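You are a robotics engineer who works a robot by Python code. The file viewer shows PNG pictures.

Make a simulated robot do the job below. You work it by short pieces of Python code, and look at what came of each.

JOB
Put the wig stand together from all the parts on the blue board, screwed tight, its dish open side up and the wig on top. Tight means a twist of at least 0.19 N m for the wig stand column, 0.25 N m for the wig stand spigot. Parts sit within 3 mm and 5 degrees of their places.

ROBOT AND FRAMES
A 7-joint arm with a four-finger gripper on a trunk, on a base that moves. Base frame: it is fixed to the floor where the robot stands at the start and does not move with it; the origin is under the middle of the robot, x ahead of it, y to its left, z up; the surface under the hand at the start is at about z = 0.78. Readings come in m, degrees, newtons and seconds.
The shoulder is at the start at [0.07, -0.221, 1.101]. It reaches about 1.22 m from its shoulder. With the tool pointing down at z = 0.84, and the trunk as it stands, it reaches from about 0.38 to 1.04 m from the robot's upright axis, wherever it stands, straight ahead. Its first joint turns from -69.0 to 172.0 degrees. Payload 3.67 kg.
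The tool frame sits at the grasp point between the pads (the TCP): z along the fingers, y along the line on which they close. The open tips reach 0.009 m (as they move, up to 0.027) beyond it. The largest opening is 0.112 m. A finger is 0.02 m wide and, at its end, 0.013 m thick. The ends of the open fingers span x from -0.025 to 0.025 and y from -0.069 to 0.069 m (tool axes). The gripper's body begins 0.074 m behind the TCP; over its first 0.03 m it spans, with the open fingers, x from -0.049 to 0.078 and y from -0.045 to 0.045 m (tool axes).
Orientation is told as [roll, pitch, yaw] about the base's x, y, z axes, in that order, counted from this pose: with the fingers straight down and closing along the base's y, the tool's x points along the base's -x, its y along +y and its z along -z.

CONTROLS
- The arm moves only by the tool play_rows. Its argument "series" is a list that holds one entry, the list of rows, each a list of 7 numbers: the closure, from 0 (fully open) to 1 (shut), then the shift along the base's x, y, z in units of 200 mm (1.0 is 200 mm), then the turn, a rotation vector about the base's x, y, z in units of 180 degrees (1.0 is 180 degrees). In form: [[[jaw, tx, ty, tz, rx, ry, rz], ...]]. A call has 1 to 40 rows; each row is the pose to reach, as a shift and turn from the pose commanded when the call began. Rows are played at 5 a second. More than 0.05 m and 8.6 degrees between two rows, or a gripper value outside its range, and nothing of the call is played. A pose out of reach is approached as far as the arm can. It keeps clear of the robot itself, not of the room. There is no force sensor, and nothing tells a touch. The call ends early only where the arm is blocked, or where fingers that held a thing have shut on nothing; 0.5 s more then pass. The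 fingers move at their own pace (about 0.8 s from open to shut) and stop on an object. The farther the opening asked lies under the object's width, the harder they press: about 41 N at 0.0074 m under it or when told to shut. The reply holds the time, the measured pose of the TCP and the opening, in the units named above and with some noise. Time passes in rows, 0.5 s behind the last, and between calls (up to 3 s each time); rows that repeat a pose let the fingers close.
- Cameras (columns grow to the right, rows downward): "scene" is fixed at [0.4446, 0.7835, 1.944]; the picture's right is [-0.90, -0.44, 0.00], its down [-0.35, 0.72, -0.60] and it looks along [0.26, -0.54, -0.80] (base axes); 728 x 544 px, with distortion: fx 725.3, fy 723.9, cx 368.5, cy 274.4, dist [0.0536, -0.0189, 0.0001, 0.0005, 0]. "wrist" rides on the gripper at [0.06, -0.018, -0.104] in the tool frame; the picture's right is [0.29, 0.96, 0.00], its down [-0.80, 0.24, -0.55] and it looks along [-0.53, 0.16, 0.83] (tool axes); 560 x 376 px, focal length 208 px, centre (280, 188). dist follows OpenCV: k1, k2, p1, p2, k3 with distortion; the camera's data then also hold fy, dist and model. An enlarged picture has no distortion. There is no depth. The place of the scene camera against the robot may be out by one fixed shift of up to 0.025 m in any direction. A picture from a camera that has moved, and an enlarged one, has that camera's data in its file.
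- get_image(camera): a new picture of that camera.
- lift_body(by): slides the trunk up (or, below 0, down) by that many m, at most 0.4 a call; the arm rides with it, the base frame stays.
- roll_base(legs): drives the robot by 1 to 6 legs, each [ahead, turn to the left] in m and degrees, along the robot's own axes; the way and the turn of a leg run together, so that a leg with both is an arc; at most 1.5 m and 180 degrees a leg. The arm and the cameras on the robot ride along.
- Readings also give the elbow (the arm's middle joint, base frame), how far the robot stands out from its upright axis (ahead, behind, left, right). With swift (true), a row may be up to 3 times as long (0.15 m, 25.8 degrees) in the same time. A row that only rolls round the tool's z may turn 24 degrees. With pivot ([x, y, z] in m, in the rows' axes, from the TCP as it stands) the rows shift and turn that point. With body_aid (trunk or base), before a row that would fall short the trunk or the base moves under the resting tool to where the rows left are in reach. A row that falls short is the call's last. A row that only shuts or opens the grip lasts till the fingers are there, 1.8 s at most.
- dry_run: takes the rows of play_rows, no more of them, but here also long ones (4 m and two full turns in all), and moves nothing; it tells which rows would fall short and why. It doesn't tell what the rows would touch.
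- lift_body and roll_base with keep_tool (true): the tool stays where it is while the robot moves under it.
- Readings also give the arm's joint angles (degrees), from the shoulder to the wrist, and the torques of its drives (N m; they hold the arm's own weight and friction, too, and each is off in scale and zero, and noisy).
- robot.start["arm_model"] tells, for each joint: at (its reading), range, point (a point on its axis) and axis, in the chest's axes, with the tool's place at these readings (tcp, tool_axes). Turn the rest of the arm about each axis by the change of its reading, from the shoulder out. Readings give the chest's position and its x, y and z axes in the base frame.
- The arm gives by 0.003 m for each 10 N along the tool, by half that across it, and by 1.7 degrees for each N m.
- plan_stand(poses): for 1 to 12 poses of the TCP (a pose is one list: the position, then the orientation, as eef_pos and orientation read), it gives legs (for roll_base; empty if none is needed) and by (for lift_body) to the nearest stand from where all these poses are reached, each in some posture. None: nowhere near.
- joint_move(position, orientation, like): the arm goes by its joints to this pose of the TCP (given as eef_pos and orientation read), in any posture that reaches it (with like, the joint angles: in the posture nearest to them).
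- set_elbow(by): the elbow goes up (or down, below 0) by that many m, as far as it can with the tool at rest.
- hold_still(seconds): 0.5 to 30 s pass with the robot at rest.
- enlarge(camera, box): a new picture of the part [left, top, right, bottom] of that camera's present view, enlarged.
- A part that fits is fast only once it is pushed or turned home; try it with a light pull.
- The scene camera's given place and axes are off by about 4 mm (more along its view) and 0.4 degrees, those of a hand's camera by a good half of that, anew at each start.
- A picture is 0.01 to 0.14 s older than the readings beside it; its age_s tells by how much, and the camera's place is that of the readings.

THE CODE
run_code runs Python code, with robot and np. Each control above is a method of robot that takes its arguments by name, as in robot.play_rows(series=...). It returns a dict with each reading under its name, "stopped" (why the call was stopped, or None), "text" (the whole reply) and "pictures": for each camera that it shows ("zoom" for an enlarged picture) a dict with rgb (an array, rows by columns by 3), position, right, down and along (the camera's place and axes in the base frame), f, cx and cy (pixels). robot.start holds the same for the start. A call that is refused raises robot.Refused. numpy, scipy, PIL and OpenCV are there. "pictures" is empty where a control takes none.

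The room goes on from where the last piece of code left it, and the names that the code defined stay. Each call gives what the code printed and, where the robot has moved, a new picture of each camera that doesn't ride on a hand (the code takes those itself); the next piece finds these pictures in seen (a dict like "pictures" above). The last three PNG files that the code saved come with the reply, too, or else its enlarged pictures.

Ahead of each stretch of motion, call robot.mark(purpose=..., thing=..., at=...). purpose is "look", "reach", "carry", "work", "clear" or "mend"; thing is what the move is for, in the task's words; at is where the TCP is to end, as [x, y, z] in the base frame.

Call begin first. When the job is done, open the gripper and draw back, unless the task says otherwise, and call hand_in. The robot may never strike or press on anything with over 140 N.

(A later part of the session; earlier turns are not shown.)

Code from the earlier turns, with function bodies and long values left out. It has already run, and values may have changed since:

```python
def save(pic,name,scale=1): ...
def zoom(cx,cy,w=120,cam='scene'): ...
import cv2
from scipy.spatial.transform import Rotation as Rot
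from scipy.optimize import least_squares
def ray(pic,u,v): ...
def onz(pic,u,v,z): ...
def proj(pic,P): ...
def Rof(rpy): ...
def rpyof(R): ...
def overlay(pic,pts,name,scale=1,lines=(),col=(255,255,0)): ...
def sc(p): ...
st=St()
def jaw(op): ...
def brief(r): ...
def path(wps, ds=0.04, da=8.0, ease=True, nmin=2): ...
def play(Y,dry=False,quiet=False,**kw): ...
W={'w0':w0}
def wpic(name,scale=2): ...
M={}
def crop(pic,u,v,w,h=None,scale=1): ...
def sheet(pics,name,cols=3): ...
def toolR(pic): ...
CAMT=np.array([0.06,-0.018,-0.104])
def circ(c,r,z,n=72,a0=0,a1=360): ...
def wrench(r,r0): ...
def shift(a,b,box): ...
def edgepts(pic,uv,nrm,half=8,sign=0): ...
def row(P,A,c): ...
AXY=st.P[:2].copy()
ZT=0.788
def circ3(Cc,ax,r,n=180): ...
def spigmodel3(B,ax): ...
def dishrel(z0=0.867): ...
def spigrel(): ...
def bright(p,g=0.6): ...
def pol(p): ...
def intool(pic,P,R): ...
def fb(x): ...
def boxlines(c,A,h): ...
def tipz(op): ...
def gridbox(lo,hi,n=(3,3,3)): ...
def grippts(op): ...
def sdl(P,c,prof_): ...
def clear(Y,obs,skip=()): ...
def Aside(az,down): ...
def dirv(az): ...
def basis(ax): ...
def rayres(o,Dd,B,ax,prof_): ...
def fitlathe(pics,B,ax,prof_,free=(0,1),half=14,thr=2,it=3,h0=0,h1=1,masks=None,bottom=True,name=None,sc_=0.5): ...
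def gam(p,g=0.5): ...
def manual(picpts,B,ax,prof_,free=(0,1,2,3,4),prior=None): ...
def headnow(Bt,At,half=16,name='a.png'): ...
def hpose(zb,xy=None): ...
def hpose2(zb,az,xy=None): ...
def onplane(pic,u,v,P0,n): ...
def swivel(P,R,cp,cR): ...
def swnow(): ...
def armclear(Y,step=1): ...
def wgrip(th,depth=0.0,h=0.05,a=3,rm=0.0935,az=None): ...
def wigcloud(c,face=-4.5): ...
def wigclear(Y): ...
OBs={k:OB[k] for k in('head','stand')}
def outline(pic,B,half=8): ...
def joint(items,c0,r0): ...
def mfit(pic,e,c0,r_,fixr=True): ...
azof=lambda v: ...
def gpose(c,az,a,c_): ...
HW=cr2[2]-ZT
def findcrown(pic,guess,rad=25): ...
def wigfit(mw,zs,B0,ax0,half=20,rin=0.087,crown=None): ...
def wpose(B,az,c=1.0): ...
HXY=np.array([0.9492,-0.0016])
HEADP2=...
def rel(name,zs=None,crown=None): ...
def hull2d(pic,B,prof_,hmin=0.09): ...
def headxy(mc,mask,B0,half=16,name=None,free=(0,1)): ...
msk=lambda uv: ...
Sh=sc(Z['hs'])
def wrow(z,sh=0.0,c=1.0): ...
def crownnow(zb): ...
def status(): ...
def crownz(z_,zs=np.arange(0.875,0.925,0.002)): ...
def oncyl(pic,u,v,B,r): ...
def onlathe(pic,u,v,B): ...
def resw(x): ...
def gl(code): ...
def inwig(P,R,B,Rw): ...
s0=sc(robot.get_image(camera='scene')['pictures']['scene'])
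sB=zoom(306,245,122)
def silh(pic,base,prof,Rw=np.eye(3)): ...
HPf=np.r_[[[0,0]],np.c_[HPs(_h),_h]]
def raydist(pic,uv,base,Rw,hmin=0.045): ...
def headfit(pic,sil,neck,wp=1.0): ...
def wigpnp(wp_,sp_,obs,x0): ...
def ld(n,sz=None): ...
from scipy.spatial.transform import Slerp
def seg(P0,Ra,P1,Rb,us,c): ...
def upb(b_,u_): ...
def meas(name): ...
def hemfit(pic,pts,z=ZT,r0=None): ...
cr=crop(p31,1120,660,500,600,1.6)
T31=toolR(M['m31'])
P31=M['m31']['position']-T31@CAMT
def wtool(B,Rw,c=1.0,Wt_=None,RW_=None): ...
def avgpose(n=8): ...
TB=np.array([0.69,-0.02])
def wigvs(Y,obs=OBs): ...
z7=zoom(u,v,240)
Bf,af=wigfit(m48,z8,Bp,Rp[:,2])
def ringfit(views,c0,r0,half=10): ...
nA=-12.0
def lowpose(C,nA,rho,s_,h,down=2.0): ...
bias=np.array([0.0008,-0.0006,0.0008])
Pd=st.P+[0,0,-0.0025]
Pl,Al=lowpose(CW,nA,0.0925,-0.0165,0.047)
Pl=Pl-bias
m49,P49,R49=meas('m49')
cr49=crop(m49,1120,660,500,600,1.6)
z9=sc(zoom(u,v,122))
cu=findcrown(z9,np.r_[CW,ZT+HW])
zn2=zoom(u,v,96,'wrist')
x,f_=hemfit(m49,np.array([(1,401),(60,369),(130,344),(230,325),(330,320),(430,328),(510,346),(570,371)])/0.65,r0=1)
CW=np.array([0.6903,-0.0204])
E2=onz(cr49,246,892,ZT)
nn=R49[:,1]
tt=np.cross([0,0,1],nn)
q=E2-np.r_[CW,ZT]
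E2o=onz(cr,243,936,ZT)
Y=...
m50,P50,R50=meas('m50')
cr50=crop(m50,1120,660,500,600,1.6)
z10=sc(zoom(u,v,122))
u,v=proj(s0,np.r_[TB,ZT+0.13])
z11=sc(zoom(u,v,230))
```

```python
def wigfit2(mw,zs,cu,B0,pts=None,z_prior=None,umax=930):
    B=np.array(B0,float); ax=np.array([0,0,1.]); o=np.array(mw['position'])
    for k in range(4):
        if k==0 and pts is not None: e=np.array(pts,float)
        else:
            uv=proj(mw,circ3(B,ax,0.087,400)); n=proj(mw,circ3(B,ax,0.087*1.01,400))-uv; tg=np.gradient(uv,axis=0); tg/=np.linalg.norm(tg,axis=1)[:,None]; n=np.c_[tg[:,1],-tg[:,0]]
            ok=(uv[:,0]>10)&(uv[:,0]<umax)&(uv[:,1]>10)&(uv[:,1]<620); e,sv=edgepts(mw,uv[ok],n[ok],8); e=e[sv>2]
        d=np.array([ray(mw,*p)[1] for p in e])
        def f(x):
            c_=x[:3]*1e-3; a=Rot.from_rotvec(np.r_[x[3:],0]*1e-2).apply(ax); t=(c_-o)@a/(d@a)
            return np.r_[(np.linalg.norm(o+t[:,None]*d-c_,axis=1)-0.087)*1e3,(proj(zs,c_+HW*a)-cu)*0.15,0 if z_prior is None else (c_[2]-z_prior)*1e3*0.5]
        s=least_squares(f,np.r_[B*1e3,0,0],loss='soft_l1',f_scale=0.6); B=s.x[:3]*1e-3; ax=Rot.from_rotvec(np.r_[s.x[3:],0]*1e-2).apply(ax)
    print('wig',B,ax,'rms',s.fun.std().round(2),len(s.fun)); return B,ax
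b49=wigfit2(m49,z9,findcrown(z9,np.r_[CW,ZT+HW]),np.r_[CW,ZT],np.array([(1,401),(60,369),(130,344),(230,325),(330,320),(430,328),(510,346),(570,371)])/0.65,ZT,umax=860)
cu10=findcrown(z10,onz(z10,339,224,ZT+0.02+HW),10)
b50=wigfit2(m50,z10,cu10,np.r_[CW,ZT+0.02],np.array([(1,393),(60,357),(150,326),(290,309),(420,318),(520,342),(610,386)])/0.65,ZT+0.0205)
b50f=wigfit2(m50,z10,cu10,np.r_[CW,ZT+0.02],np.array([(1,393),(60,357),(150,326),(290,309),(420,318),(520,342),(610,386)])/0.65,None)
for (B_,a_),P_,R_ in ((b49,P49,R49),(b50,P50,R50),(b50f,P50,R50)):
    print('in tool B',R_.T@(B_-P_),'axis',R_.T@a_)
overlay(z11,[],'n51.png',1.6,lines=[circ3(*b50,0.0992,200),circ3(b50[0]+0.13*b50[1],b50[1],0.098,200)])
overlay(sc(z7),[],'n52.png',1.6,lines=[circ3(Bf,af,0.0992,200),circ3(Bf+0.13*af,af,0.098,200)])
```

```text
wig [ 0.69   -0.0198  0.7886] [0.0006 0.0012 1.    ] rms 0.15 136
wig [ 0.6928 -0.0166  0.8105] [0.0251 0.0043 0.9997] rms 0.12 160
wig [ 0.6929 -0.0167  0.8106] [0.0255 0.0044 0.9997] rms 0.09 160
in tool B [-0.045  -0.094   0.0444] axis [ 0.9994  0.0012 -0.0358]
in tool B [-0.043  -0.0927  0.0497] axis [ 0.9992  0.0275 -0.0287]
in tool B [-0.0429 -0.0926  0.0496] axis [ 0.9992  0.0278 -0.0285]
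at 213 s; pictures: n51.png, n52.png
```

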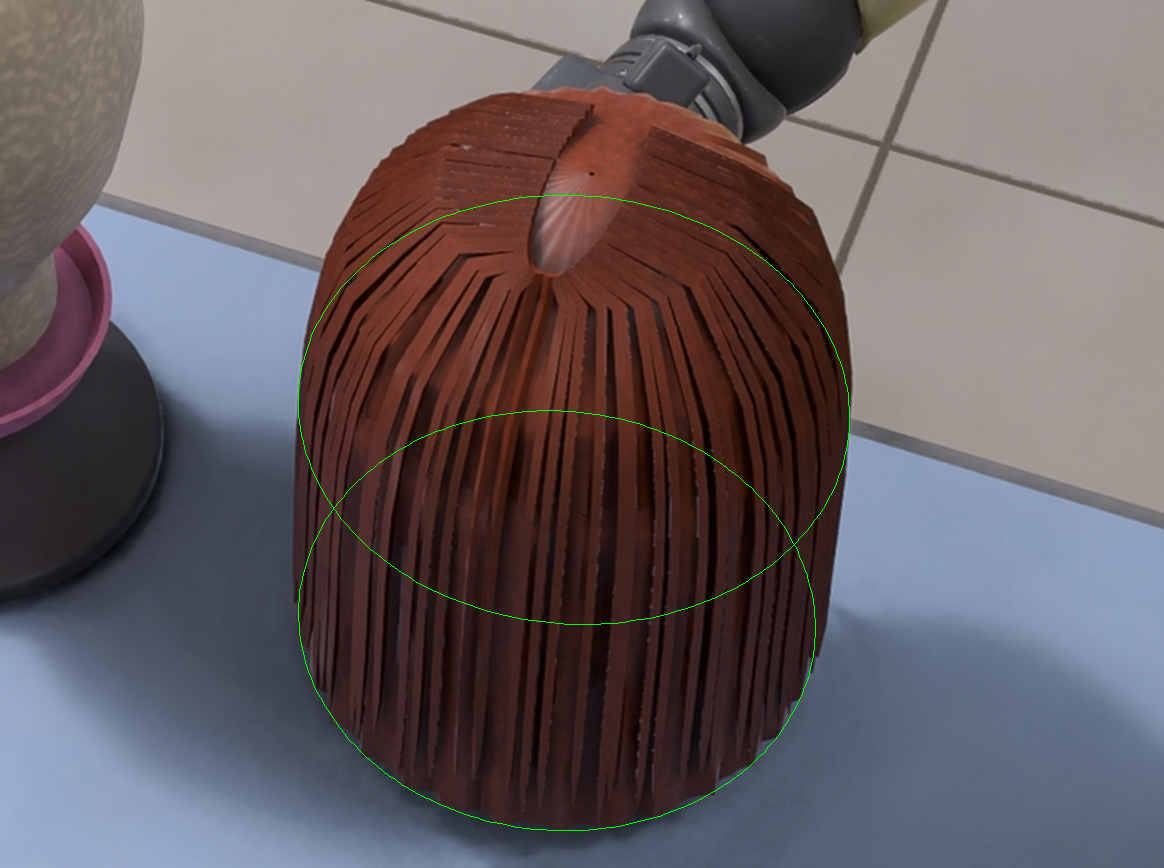

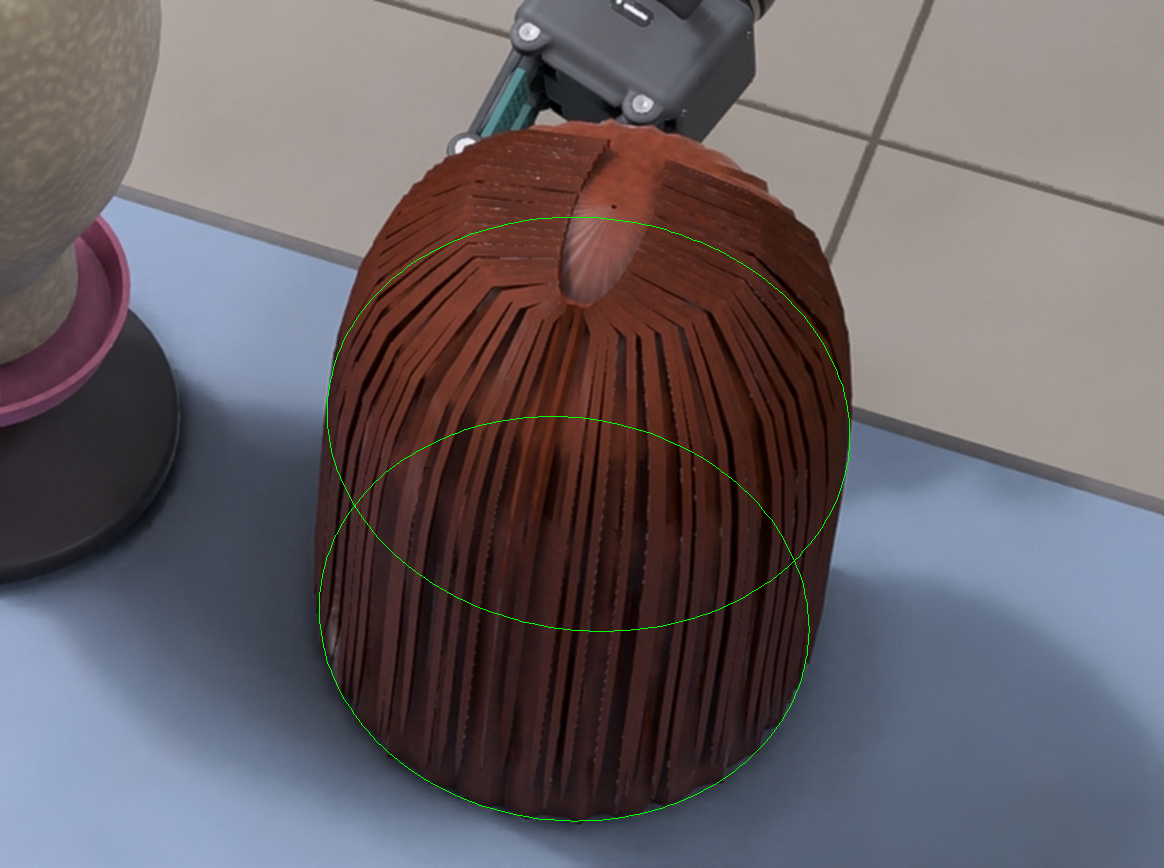

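```python
u,v=proj(s0,np.r_[TB,ZT+0.25]); r=robot.hold_still(seconds=2); brief(r)
z12=sc(zoom(u,v,122)); print(cu10,findcrown(z12,onz(z12,339,224,ZT+0.02+HW),10))
wq=robot.get_image(camera='wrist')['pictures']['wrist']; print(shift(W['w50'],wq,(10,105,220,150))[0])
Wt6=R50.T@(b50[0]-P50); RW6=R50.T@Rot.align_vectors([b50[1]],[[0,0,1]])[0].as_matrix()
sH=sc(zoom(300,185,190)); 
def headfit2(pic,c0,z0=0.8812):
    c=np.r_[c0,z0]; Rw=np.eye(3); x=np.zeros(2)
    for it in range(3):
        allp=np.concatenate([proj(pic,circ(c0+x*1e-3,r_,z0+h_,180,0,360)) for r_,h_ in HPf[35:]]); from scipy.spatial import ConvexHull
        hv=allp[ConvexHull(allp).vertices]; ctr=proj(pic,np.r_[c0,z0+0.15]); n=hv-ctr; n/=np.linalg.norm(n,axis=1)[:,None]; ok=n[:,1]<0.35
        e,sv=edgepts(pic,hv[ok],n[ok],10); d=((e-hv[ok])*n[ok]).sum(1)[sv>2]; N=n[ok][sv>2]
        J=np.stack([proj(pic,np.r_[c0+np.eye(2)[i]*1e-3,z0+0.16])-proj(pic,np.r_[c0,z0+0.16]) for i in range(2)],1)
        s=least_squares(lambda y:N@(J@y[:2])+y[2]-d,np.zeros(3),loss='soft_l1',f_scale=0.7); x=x+s.x[:2]
    print('head xy',c0+x*1e-3,'dr px',s.x[2].round(2),'rms',s.fun.std().round(2),len(d)); return c0+x*1e-3
hn=headfit2(sH,np.array(HXY)); ho=headfit2(sc(Sh) if np.allclose(Sh['position'],robot.start['pictures']['scene']['position']) else Sh,np.array(HXY))
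```

```text
t 214.9 pos [0.7716, -0.0835, 0.8549] ori [4.9, 88.2, -97.1] open 0.0086 stop None
  q [46.5, 56.8, 94.9, 84.8, 16.1, -43.2, 40.4] tau [35.14, 20.58, 15.97, 6.48, 0.96, -1.67, 0.38] elbow [0.429, -0.5578, 1.1347] chest [0.0002, -0.0001, 1.3517]
[338.7109 223.7076] [338.5645 223.3302]
[-0.0112 -0.1545]
head xy [ 0.95  -0.001] dr px -0.18 rms 2.44 176
head xy [ 0.9487 -0.001 ] dr px -0.09 rms 2.8 176
at 215 s; pictures: scene, 898_zoom.png, 900_zoom.png
```

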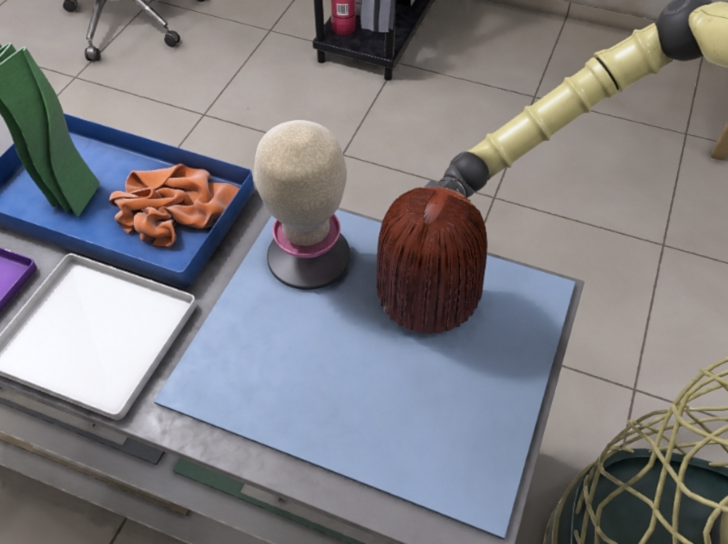

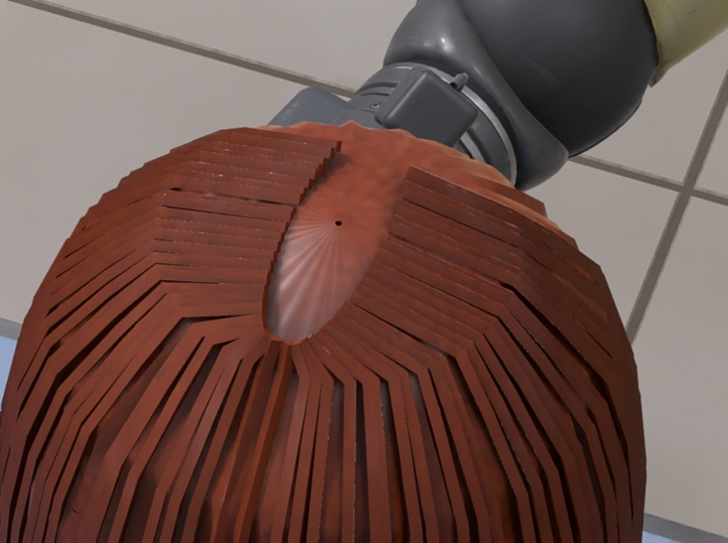

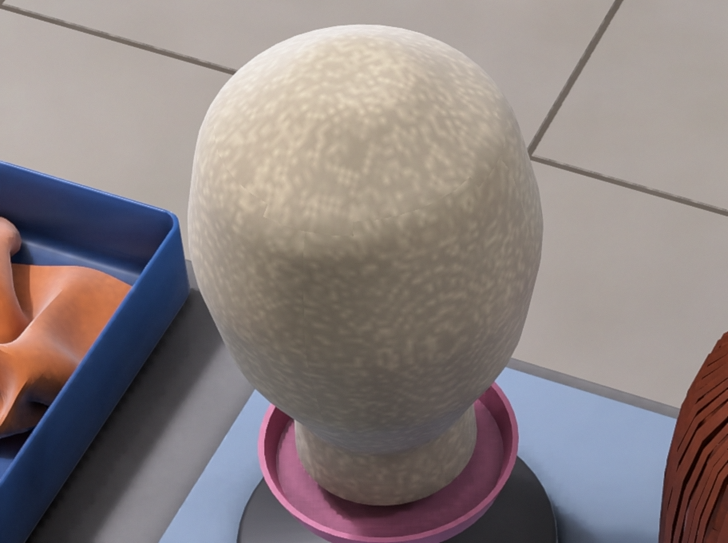

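```python
st.P=P50+[-0.0004,0.0002,-0.0002]; st.R=R50.copy(); st.rpy=rpyof(R50)
HM=np.array([0.9503,-0.001]); fd2=dirv(-28.5)[:2]; TXY=HM+0.0048*fd2; I3=np.eye(3)
Pq,Aq,_=wtool([0,0,0],I3); Rq=Rof(Aq); print(Pq,Aq,Rq)
def wpath(Bs,ds=0.03,nrot=6):
    Y=path([(np.array(b)+Pq,st.rpy,1.0) for b in Bs],ds=ds); sl=Slerp([0,1],Rot.from_matrix([st.R,Rq]))
    for i in range(len(Y)): Y[i,3:6]=rpyof(sl(min(1,(i+1)/min(nrot,len(Y)))).as_matrix())
    return Y
Yc=wpath([[0.70,-0.016,0.88],[0.715,-0.014,0.99],[0.765,-0.01,1.11],[0.84,-0.005,1.152],[0.92,-0.003,1.152],[TXY[0]-0.003,TXY[1],1.125],np.r_[TXY,1.07]])
play(Yc,dry=True); clear(Yc,OBs); WL=wigcloud(np.zeros(3),face=-86.5); wigvs(Yc)
play(np.r_[Yc,[row(np.r_[HM,0.88]+Pq,Aq,1)],[row(np.r_[HM,0.885]+Pq-0.12*Rq[:,2],Aq,0.8)]],dry=True)
```

```text
[ 0.0794 -0.0665  0.0469] [ 43.7867  87.7239 -58.2755] [[-0.0209  0.9776  0.2093]
 [ 0.0338 -0.2085  0.9774]
 [ 0.9992  0.0275 -0.0287]]
21 rows; every row is in reach
{'head': (0.0178, 'dist-', 20), 'stand': (0.095, 'dist+', 0), 'table': (0.0364, 'box', 0)}
[75, 75, 70, 65, 61, 55, 50, 42, 35, 29, 25, 26, 30, 31, 31, 37, 45, 40, 19, 9, 6]
23 rows; every row is in reach
at 215 s; pictures: scene
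```

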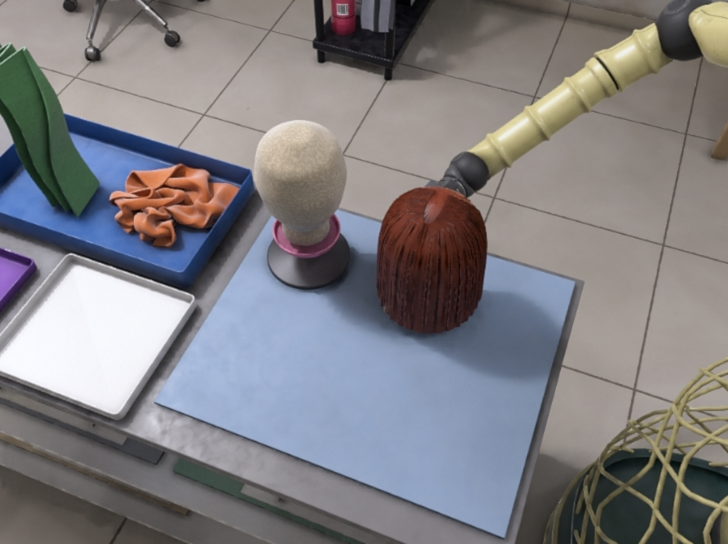

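```python
robot.mark(purpose='carry',thing='wig',at=[float(a) for a in np.r_[HM,0.888]+Pq])
try: r=play(Yc)
except RuntimeError as e: print(e)
m51,P51,R51=meas('m51'); Bp=P51+R51@Wt6; ap=(R51@RW6)[:,2]; print('pred',Bp,ap)
overlay(gam(m51),[],'n53.png',0.65,lines=[circ3(Bp,ap,0.087,200)])
u,v=proj(s0,Bp+[0,0,0.22]); z13=sc(zoom(u,max(v,47),122)); cu=findcrown(z13,Bp+HW*ap,25); print('crown',onz(z13,*cu,Bp[2]+HW),'pred',Bp+HW*ap)
z14=sc(zoom(297,150,190)); overlay(z14,[],'n54.png',1.5,lines=[circ3(Bp,ap,0.0992,200)]); wpic('w51',0)
```

```text
t 219.5 pos [1.0346, -0.0695, 1.1174] ori [49.9, 88.1, -52.3] open 0.0086 stop None
  q [74.3, 45.4, 90.8, 59.4, 5.5, -52.4, 71.1] tau [53.27, 7.69, 17.48, 1.77, 1.65, -0.56, 0.35] elbow [0.5542, -0.4612, 1.2475] chest [0.0004, -0.0003, 1.3523]
mosaic m51 12.7 s [0. 0. 0.] (829.9, 1120.0, 752.0) (829.9, 1120.0, 752.0)
tool [ 1.0343 -0.0697  1.1176] [ 47.1463  88.062  -54.9949] off [0.4 0.1 0.7] [ 0.35  0.08 -0.08]
pred [ 0.955  -0.0028  1.0712] [ 0.0014 -0.0061  1.    ]
crown [ 0.9555 -0.0064  1.3202] pred [ 0.9553 -0.0043  1.3202]
at 219 s; pictures: scene, n53.png, n54.png
```

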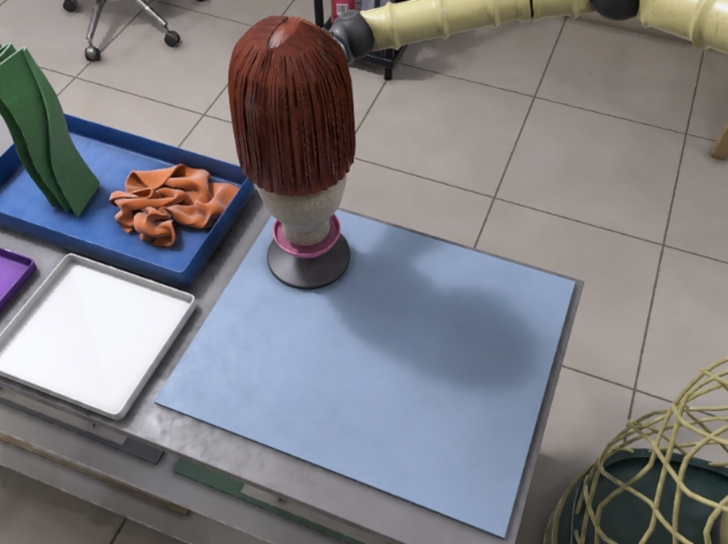

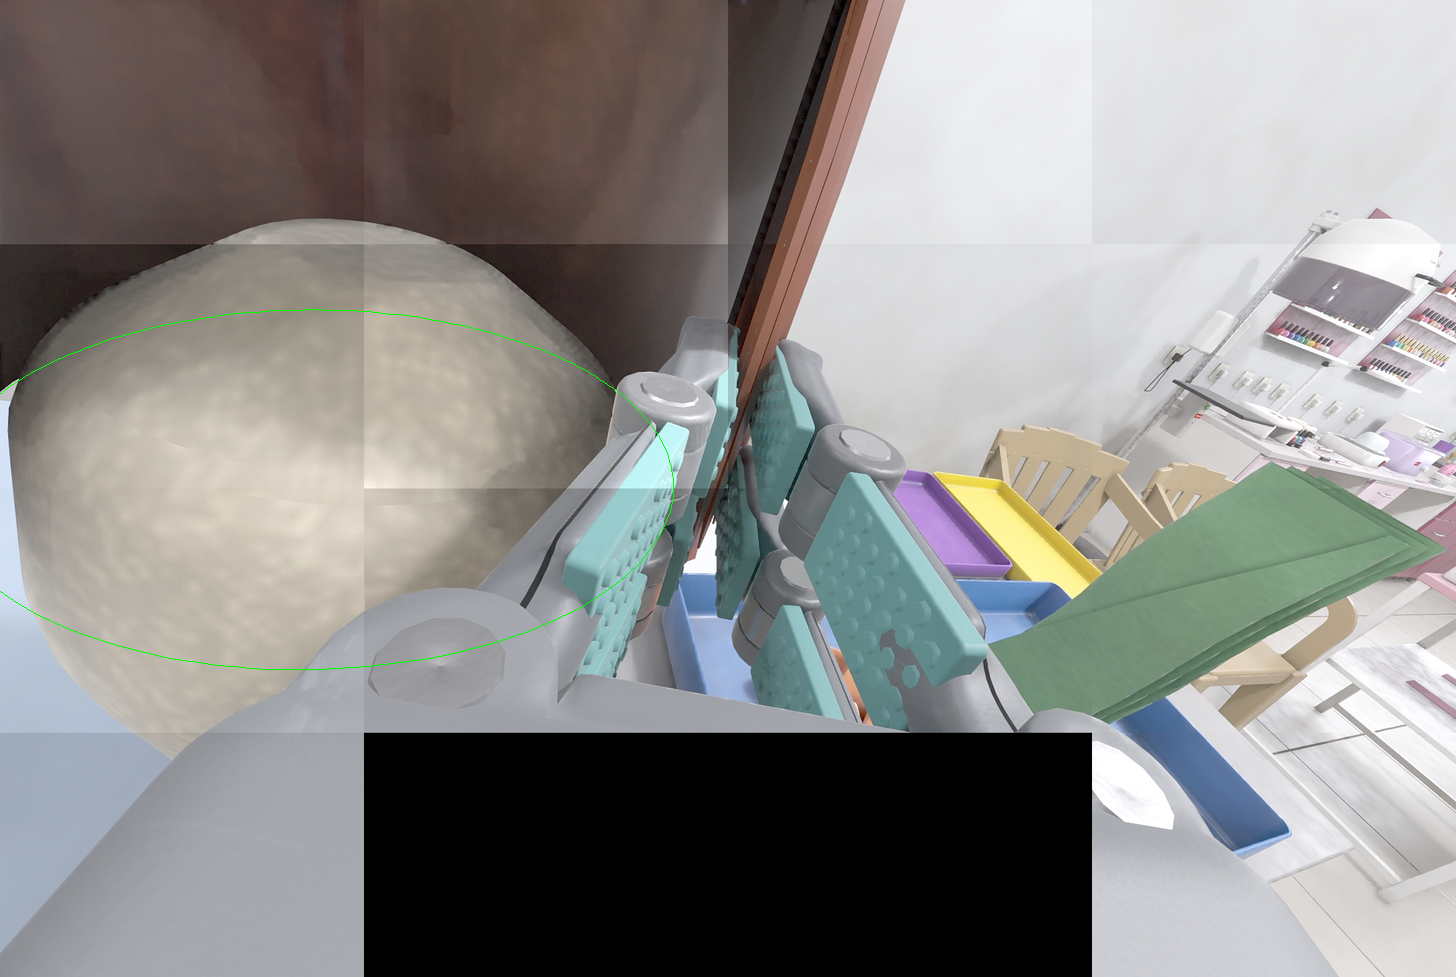

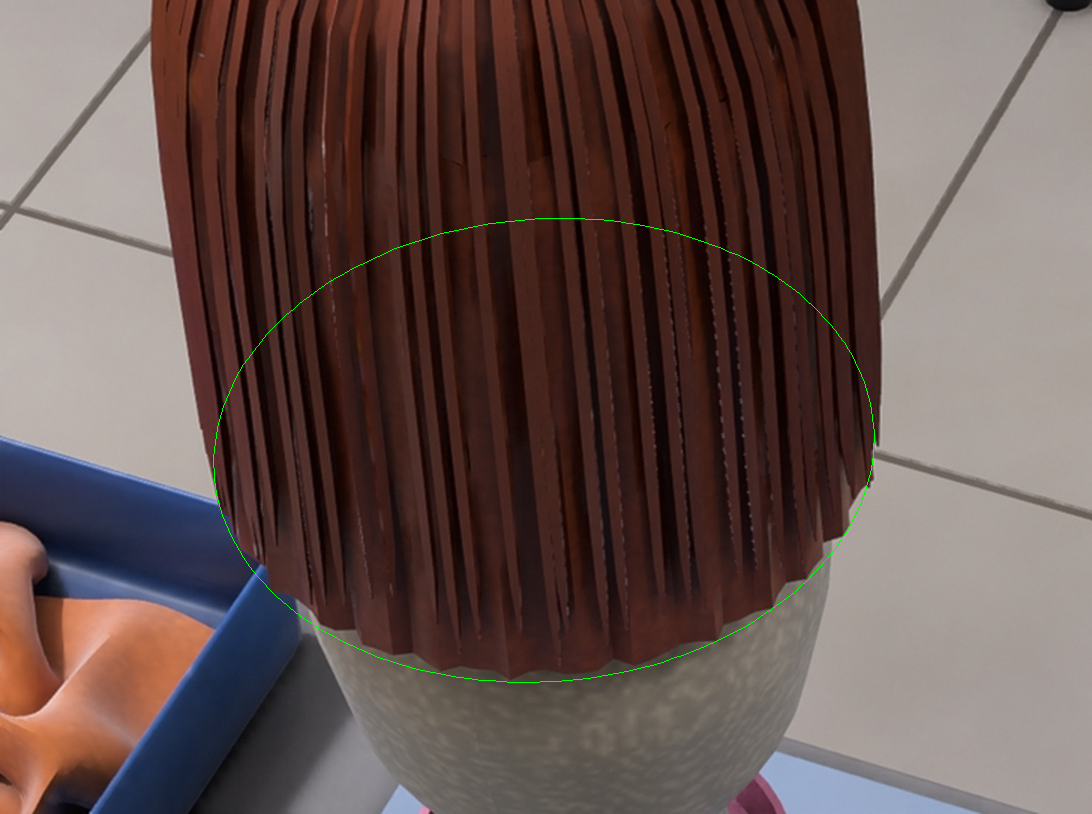

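```python
mk=lambda q:((q[:,0]<900)&(q[:,1]<570))|((q[:,0]<240)&(q[:,1]<1150))
for fr in [(0,1),(0,1,2),(0,1,3)]:
    print(fr,headxy(gam(m51),mk,np.r_[HM,0.8812],16,'n55.png' if fr==(0,1) else None,fr))
print(HEADP2)
print('wig B',Bp,'-> offset',Bp[:2]-HM)
```

```text
(0, 1) (array([ 0.9519, -0.0049,  0.8812]), np.float64(0.0), np.int64(49), 67)
(0, 1, 2) (array([ 0.952 , -0.0047,  0.8811]), np.float64(0.0), np.int64(47), 64)
(0, 1, 3) (array([ 0.9523, -0.0057,  0.8812]), np.float64(9.469155585465312e-05), np.int64(48), 68)
[[0.     0.    ]
 [0.0457 0.    ]
 [0.0445 0.036 ]
 [0.0452 0.041 ]
 [0.049  0.048 ]
 [0.0577 0.064 ]
 [0.0667 0.08  ]
 [0.07   0.088 ]
 [0.073  0.096 ]
 [0.078  0.12  ]
 [0.0808 0.135 ]
 [0.082  0.148 ]
 [0.0812 0.162 ]
 [0.0793 0.176 ]
 [0.0768 0.188 ]
 [0.0733 0.2   ]
 [0.0695 0.208 ]
 [0.064  0.216 ]
 [0.055  0.224 ]
 [0.04   0.233 ]
 [0.     0.242 ]]
wig B [ 0.955  -0.0028  1.0712] -> offset [ 0.0047 -0.0018]
at 219 s; pictures: n55.png
```

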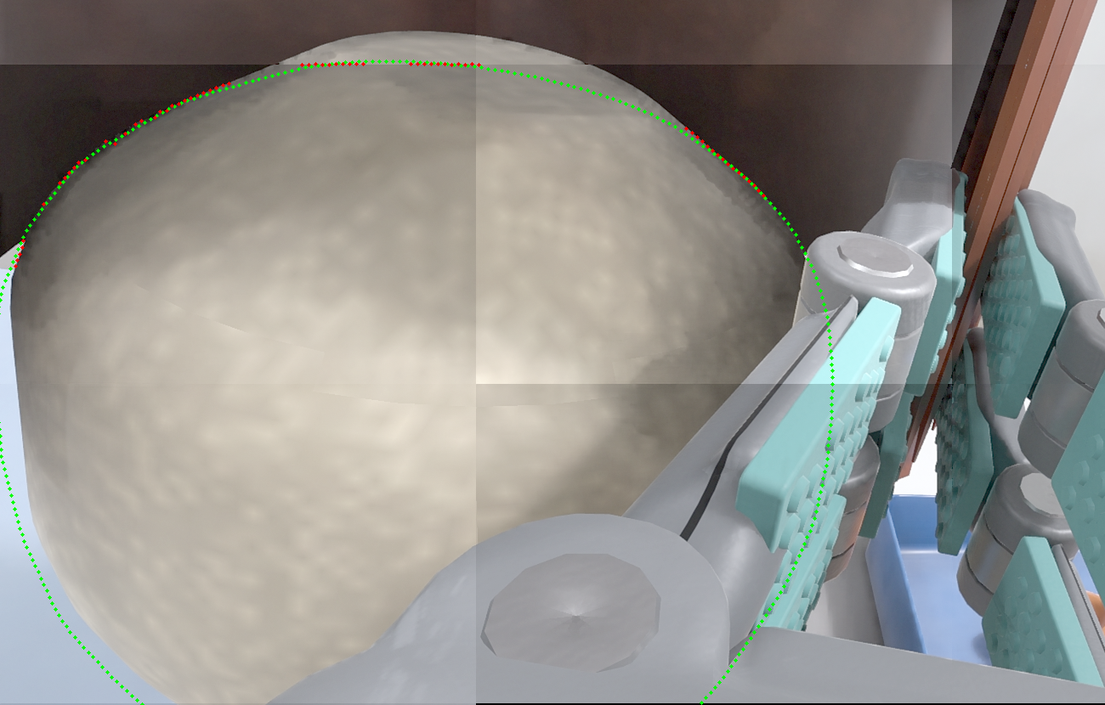

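```python
def refine(pic,pts,half=5,dens=4):
    pts=np.array(pts,float); t=np.r_[0,np.cumsum(np.linalg.norm(np.diff(pts,axis=0),axis=1))]; from scipy.interpolate import CubicSpline
    F=CubicSpline(t,pts); u=np.linspace(0,t[-1],len(pts)*dens); q=F(u); tg=F(u,1); tg/=np.linalg.norm(tg,axis=1)[:,None]; n=np.c_[tg[:,1],-tg[:,0]]
    ok=(np.abs((q[:,1]+188)%376-188)>half+3)&(np.abs((q[:,0]+280)%560-280)>half+3); e,sv=edgepts(pic,q[ok],n[ok],half); return e[sv>1.5]
S51=refine(gam(m51),np.array([(168,760),(115,725),(70,678),(40,630),(22,577),(14,500),(8,425),(20,375),(60,325),(120,283),(200,250),(260,226),(320,218),(380,224),(440,240),(490,270),(540,310),(580,345),(610,385)])/0.65,7)
hk=np.array([0.16,0.175,0.19,0.202,0.21,0.218,0.226,0.234,0.241,0.246]); rk0=np.array([0.0805,0.0775,0.0745,0.072,0.068,0.061,0.052,0.042,0.031,0.018])
o=np.array(m51['position']); d=np.array([ray(m51,*p)[1] for p in S51])
def prof(x): return np.r_[HEADP2[:12],np.c_[rk0+x[2:12]*1e-3,hk],[[0,0.249+x[12]*1e-3]]]
def f(x): return np.r_[rayres(o,d,np.r_[HM+x[:2]*1e-3,0.8812],np.array([0,0,1.]),prof(x))*1e3,0.15*x[2:],0.6*np.diff(x[2:12],2)]
s=least_squares(f,np.zeros(13),loss='soft_l1',f_scale=0.5); print(HM+s.x[:2]*1e-3,s.fun[:len(d)].std(),len(d)); HP3=prof(s.x); print(HP3[11:])
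HWr=HM+s.x[:2]*1e-3
im=gam(m51)['rgb'].copy()
for p in hull2d(m51,np.r_[HWr,0.8812],HP3)[0]: cv2.circle(im,(int(p[0]),int(p[1])),2,(0,255,0),-1)
for p in S51: cv2.circle(im,(int(p[0]),int(p[1])),2,(255,0,0),-1)
save(im[300:1200,:1300],'n56.png',0.85)
off=Bp[:2]-HWr; print('offset along finger dir, across',off@fd2*1e3,off@dirv(61.5)[:2]*1e3)
```

```text
[ 0.9506 -0.0008] 0.042103744358836084 67
[[0.082  0.148 ]
 [0.0813 0.16  ]
 [0.0779 0.175 ]
 [0.0746 0.19  ]
 [0.0717 0.202 ]
 [0.0673 0.21  ]
 [0.0599 0.218 ]
 [0.0505 0.226 ]
 [0.0402 0.234 ]
 [0.0292 0.241 ]
 [0.0163 0.246 ]
 [0.     0.246 ]]
offset along finger dir, across 4.799475389469919 0.3181345568236096
at 219 s; pictures: n56.png
```

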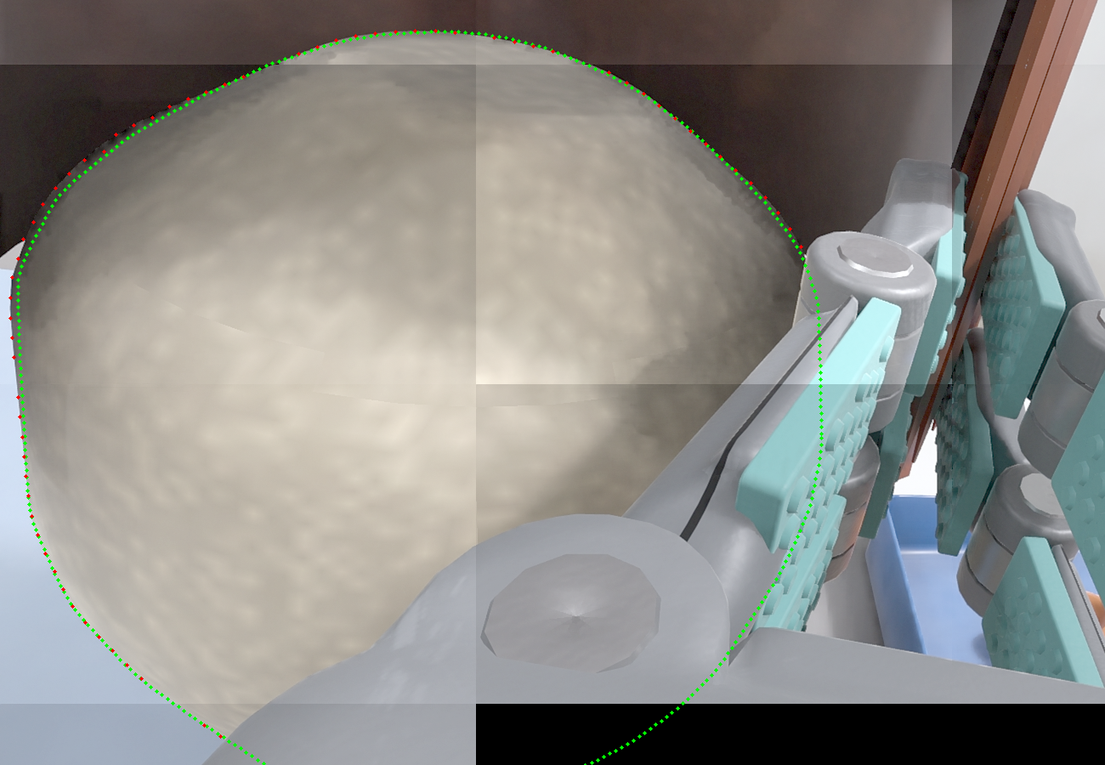

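```python
rfree=st.last; Pv=st.P+np.r_[0.0004*fd2,0]; zB0=Bp[2]
def vrow(zB,dxy=(0,0),c=1.0): return row(Pv+[dxy[0],dxy[1],zB-zB0],Aq,c)
def chk():
    Fv,d=wrench(st.last,rfree); w_=robot.get_image(camera='wrist')['pictures']['wrist']; off=(np.array(st.last['eef_pos'])+w_['position']-toolR(w_)@CAMT)/2-st.P
    print('   F',Fv,d,'off',(off*1e3).round(1)); return Fv,d,w_
ws=[]
for zs in ([1.063,1.048,1.031,1.016,1.007,1.003],[0.997,0.988,0.981],[0.975,0.966,0.958]):
    try: play([vrow(z) for z in zs])
    except RuntimeError as e: print(e); break
    Fv,d,w_=chk(); ws.append(w_)
    if Fv[2]>2.5 or abs(d[6])>0.25: print('load - stop'); break
m52,P52,R52=meas('m52'); Bp=P52+R52@Wt6; ap=(R52@RW6)[:,2]; print('pred',Bp,ap)
im=gam(m52)['rgb'].copy()
for p in hull2d(m52,np.r_[HWr,0.8812],HP3)[0]: cv2.circle(im,(int(p[0]),int(p[1])),2,(0,255,0),-1)
save(im[:1200,:1400],'n57.png',0.9); save(gam(crop(m52,1120,520,500,700,1.6)),'n58.png')
```

```text
t 221.1 pos [1.0337, -0.0676, 1.049] ori [49.0, 88.2, -53.0] open 0.0086 stop None
  q [70.2, 42.3, 90.5, 53.7, 7.6, -55.5, 66.3] tau [54.06, 9.68, 15.95, 1.25, 1.68, -0.55, 0.3] elbow [0.5601, -0.4334, 1.213] chest [0.0003, -0.0002, 1.3523]
   F [0.5 1.8 0.2] [ 0.79  1.99 -1.53 -0.52  0.03  0.01 -0.05] off [-0.5  2.5  0.4]
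t 222.2 pos [1.0328, -0.0694, 1.0264] ori [49.3, 88.1, -52.8] open 0.0086 stop None
  q [68.2, 41.1, 92.0, 51.6, 6.7, -56.6, 65.4] tau [53.9, 10.81, 15.95, 1.43, 1.68, -0.56, 0.29] elbow [0.5595, -0.4295, 1.2001] chest [0.0003, -0.0001, 1.3525]
   F [0.8 2.3 0.1] [ 0.63  3.12 -1.53 -0.34  0.03  0.   -0.06] off [-0.9  1.   0.3]
t 223.7 pos [1.0339, -0.0694, 1.0062] ori [50.0, 88.0, -52.2] open 0.0086 stop None
  q [67.0, 39.9, 91.8, 49.1, 7.3, -58.0, 63.9] tau [53.72, 10.53, 15.3, 1.17, 1.91, -0.75, 0.4] elbow [0.5619, -0.4189, 1.1886] chest [0.0004, 0.0, 1.3525]
   F [ 1.4  2.8 -0.6] [ 0.45  2.84 -2.18 -0.6   0.26 -0.19  0.05] off [-0.7  0.6  1.7]
mosaic m52 9.2 s [0. 0. 0.] (829.9, 1120.0, 752.0) (829.9, 1120.0, 752.0)
tool [ 1.0335 -0.0693  1.0054] [ 48.2244  87.9783 -53.9288] off [-0.7  0.6  1.7] [ 0.3   0.   -0.09]
pred [ 0.9543 -0.0025  0.9588] [ 0.0001 -0.0053  1.    ]
at 224 s; pictures: scene, n57.png, n58.png
```

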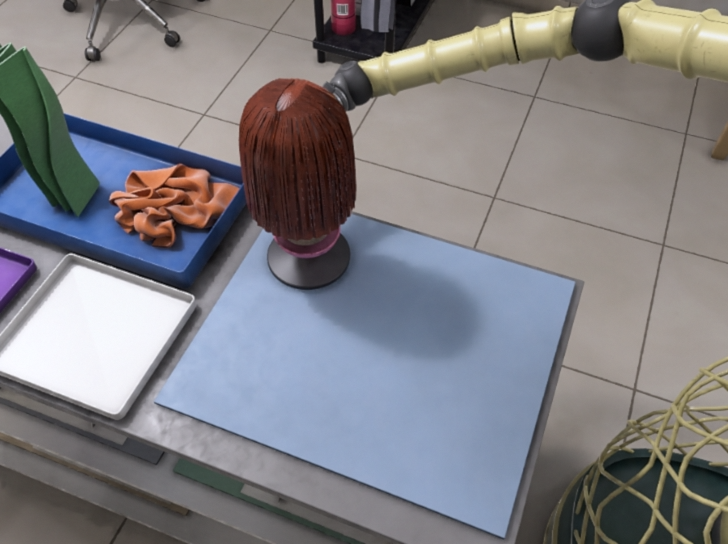

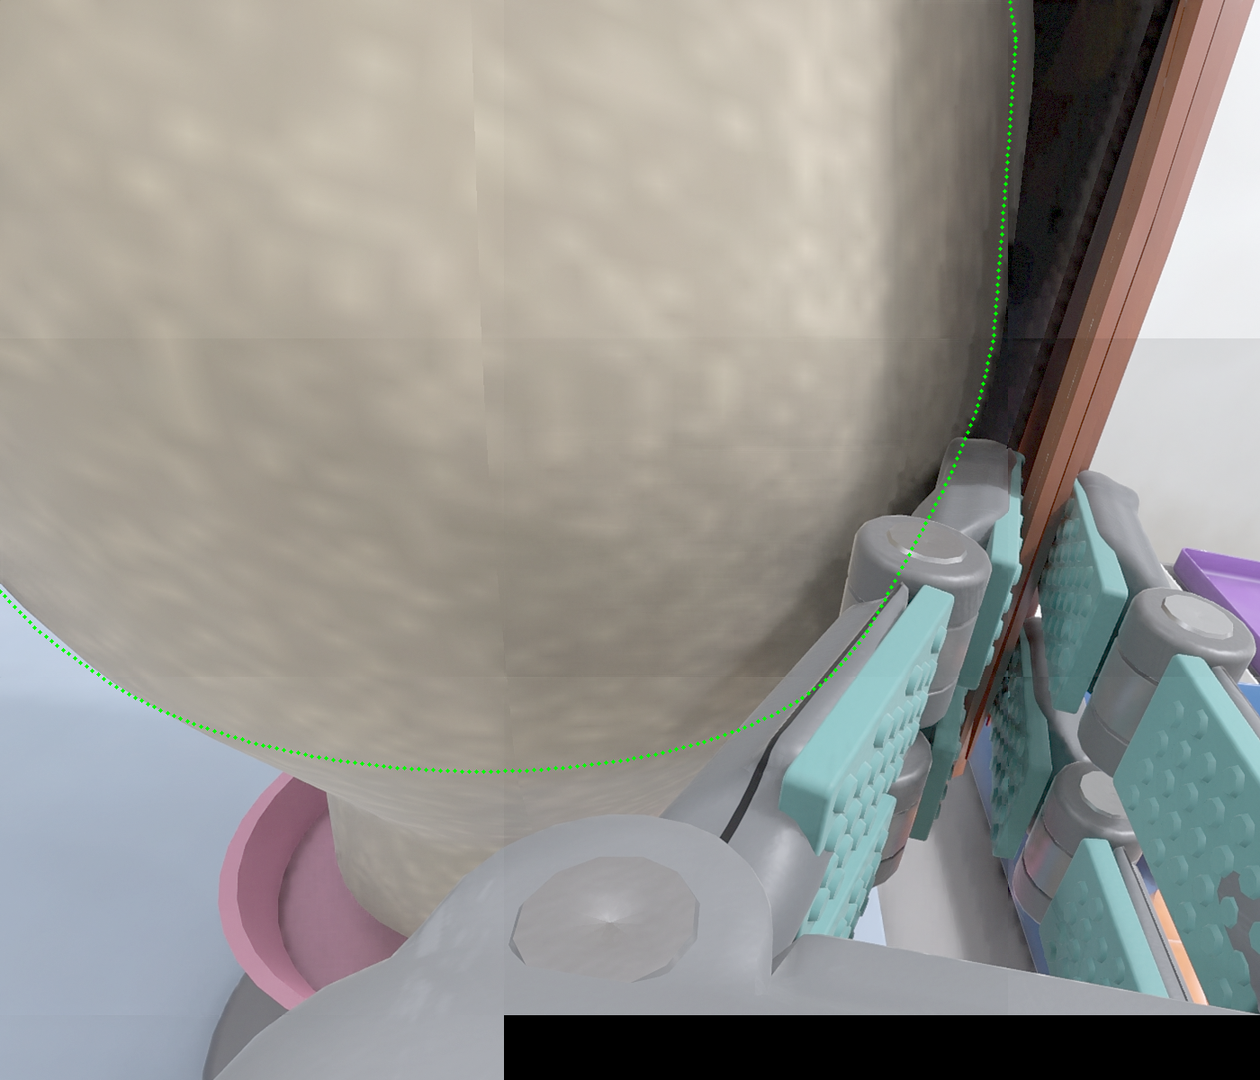

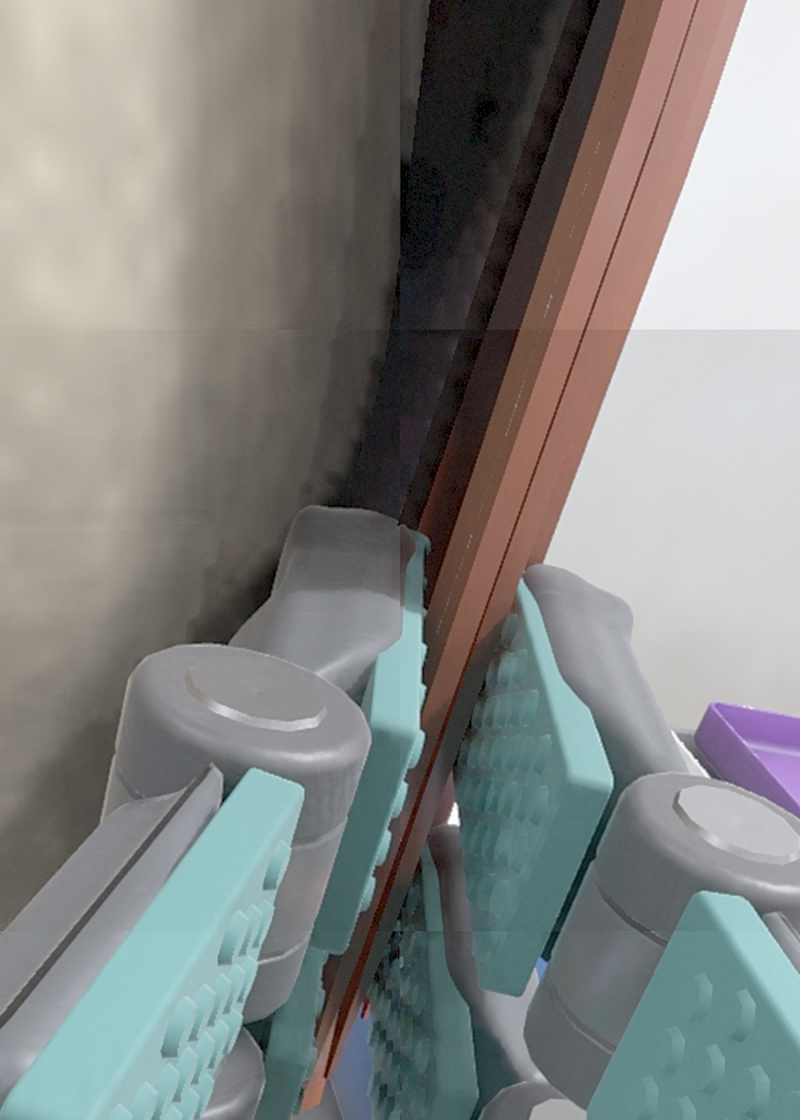

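```python
u,v=proj(s0,Bp+[0,0,0.23]); z15=sc(zoom(u,v,122)); cu=findcrown(z15,Bp+HW*ap,25); cr_=onz(z15,*cu,Bp[2]+HW); print('crown',cr_,'pred',Bp+HW*ap)
axm=(cr_-Bp)/HW*0.6+0.4*ap; axm/=np.linalg.norm(axm); print(axm)
Rc=Rot.align_vectors([[0,0,1]],[axm])[0]; offm=np.array([-0.0006,0.0008,0.0009])
Rq1=st.R.copy(); Bc0=st.P+offm+R52@Wt6; print(Bc0)
HT=np.array([0.9503,-0.001])
def crow(zB,u=1.0,c=1.0):
    Ru=Rot.from_rotvec(Rc.as_rotvec()*u).as_matrix(); B=np.r_[Bc0[:2]+(HT-Bc0[:2])*u,zB]; return row(B-Ru@R52@Wt6-offm,rpyof(Ru@Rq1),c)
Y=np.array([crow(0.952,0),crow(0.940,0),crow(0.926,0.25),crow(0.914,0.7),crow(0.906,1),crow(0.902,1)]); clear(Y,OBs)
try: play(Y)
except RuntimeError as e: print(e)
chk()
def crownnow(zB):
    z_=sc(zoom(295,135,122)); cu=findcrown(z_,np.r_[HT,zB+HW],30); print('   crown px',cu.round(1),'xy at planned z',onz(z_,*cu,zB+HW)); return z_
z16=crownnow(0.902); sC=zoom(306,245,122); sheet([z16,sC],'n59.png',2); wpic('w53')
```

```text
crown [ 0.9539 -0.0038  1.2078] pred [ 0.9543 -0.0038  1.2078]
[-0.0009 -0.0053  1.    ]
[ 0.9544 -0.0023  0.958 ]
{'head': (0.0053, 'dist-', 0), 'stand': (0.0463, 'dist-', 5), 'table': (0.1135, 'box', 5)}
t 225.4 pos [1.0295, -0.0676, 0.9503] ori [38.1, 87.9, -63.7] open 0.0086 stop None
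  q [64.1, 36.5, 91.2, 43.2, 8.7, -60.9, 60.9] tau [53.42, 10.56, 13.42, 1.01, 1.73, -0.95, 0.32] elbow [0.5594, -0.3932, 1.1614] chest [0.0003, -0.0002, 1.3525]
   F [ 2.8  3.4 -0. ] [ 0.15  2.87 -4.06 -0.76  0.08 -0.39 -0.03] off [-0.1  0.9  1.6]
   crown px [362.8 187.6] xy at planned z [ 0.9523 -0.003   1.151 ]
at 225 s; pictures: scene, n59.png, w53.png
```

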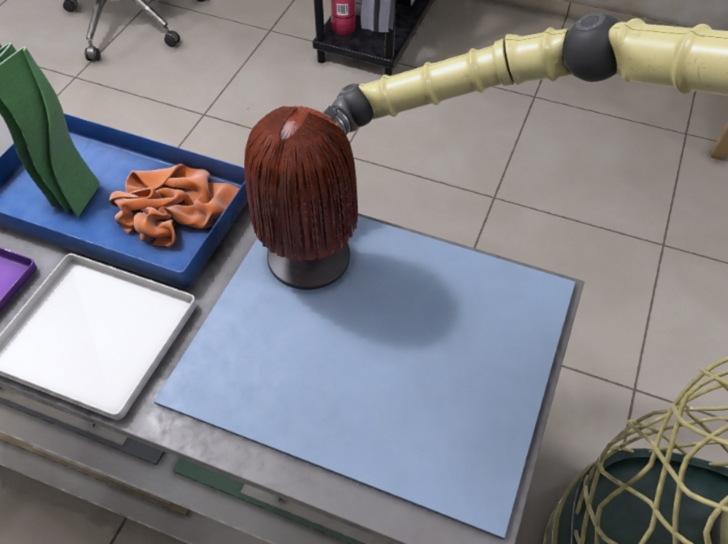

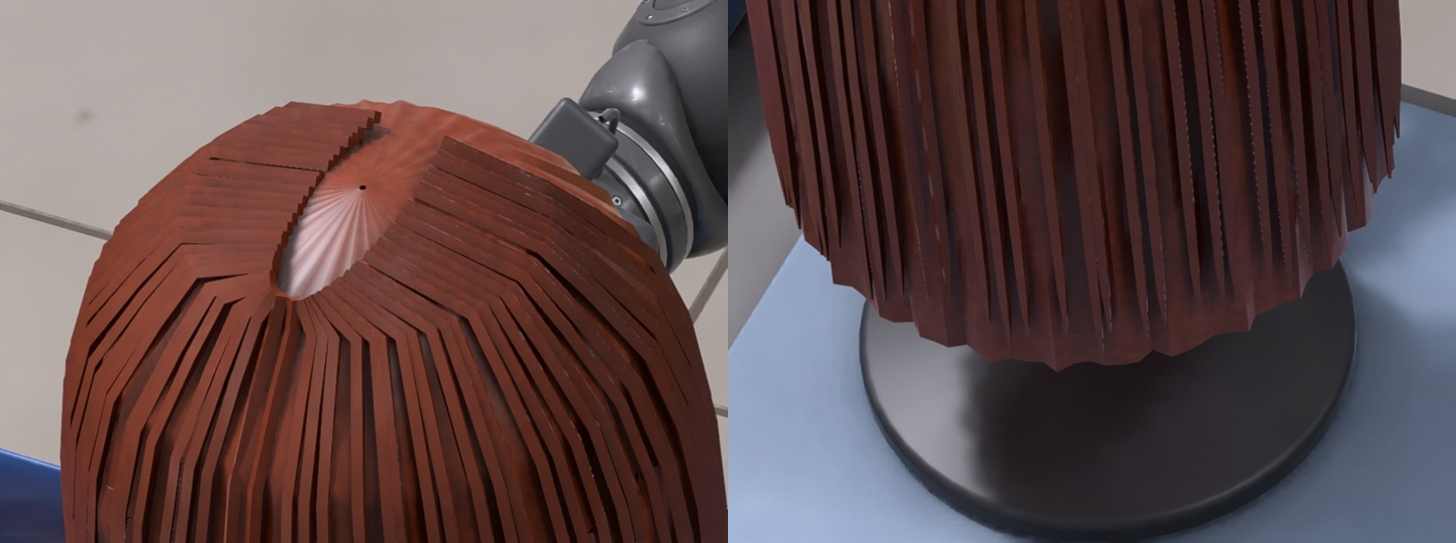

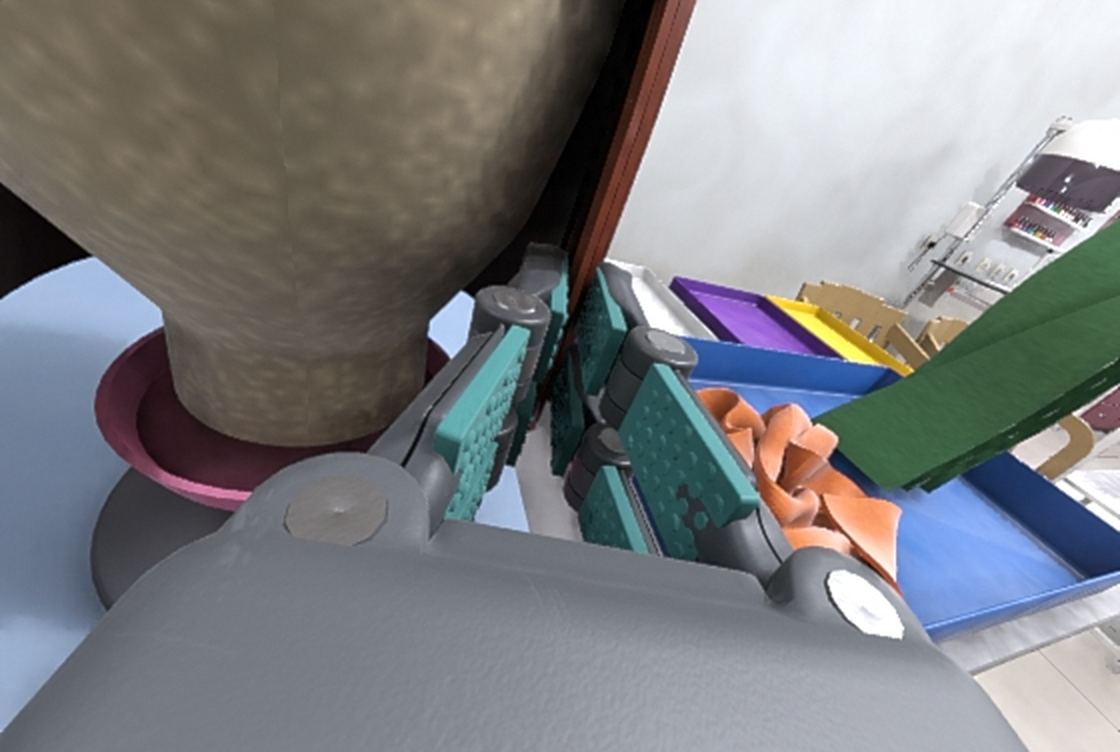

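```python
rfree=st.last; HT=HT+[-0.0012,0.0005]
for zB in (0.896,0.892,0.8885,0.885,0.8815,0.878):
    try: play([crow(zB)])
    except RuntimeError as e: print(e); break
    Fv,d,w_=chk(); z16=crownnow(zB)
    if Fv[2]>1.3 or d[6]<-0.15: print('contact at',zB); break
sC=zoom(306,245,122); sheet([z16,sC],'n60.png',2); wpic('w54'); print('stand',shift(sB,sC,(150,420,260,520))[0],shift(sB,sC,(500,420,620,520))[0])
```

```text
t 225.9 pos [1.0284, -0.0679, 0.9423] ori [38.8, 87.9, -63.3] open 0.0086 stop None
  q [63.7, 36.2, 91.2, 42.5, 8.9, -61.3, 60.5] tau [53.82, 10.73, 13.55, 2.04, 1.69, -0.95, 0.33] elbow [0.5602, -0.3866, 1.1564] chest [0.0006, 0.0, 1.3525]
   F [-0.  -0.9 -0. ] [ 0.4   0.17  0.13  1.03 -0.04  0.    0.01] off [-0.6  0.3  0.6]
   crown px [367.6 207. ] xy at planned z [ 0.9509 -0.0024  1.145 ]
t 226.4 pos [1.0286, -0.0674, 0.9385] ori [38.5, 87.8, -63.6] open 0.0086 stop None
  q [63.6, 35.9, 91.1, 42.0, 8.9, -61.6, 60.3] tau [53.81, 11.15, 13.47, 2.16, 1.76, -0.93, 0.32] elbow [0.5607, -0.3878, 1.1561] chest [0.0006, 0.0, 1.3525]
   F [-0.1 -0.8 -0.2] [0.39 0.59 0.05 1.15 0.03 0.02 0.  ] off [-0.1  1.2  0.6]
   crown px [367.7 217. ] xy at planned z [ 0.9514 -0.0026  1.141 ]
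t 227.6 pos [1.0276, -0.0668, 0.9369] ori [32.9, 88.3, -69.3] open 0.0086 stop None
  q [63.3, 35.5, 91.2, 41.3, 9.2, -62.0, 60.4] tau [50.6, 11.16, 10.51, 0.65, 0.76, -0.56, 0.11] elbow [0.5606, -0.3861, 1.1529] chest [0.0, -0.0005, 1.3511]
   F [0.7 0.4 4.7] [-2.82  0.6  -2.91 -0.36 -0.97  0.39 -0.21] off [-1.1  0.7  2.6]
   crown px [367.2 220.2] xy at planned z [ 0.953  -0.0047  1.1375]
contact at 0.8885
stand [-12.4254 -10.6481] [-0.1511 -0.0529]
at 228 s; pictures: scene, n60.png, w54.png
```

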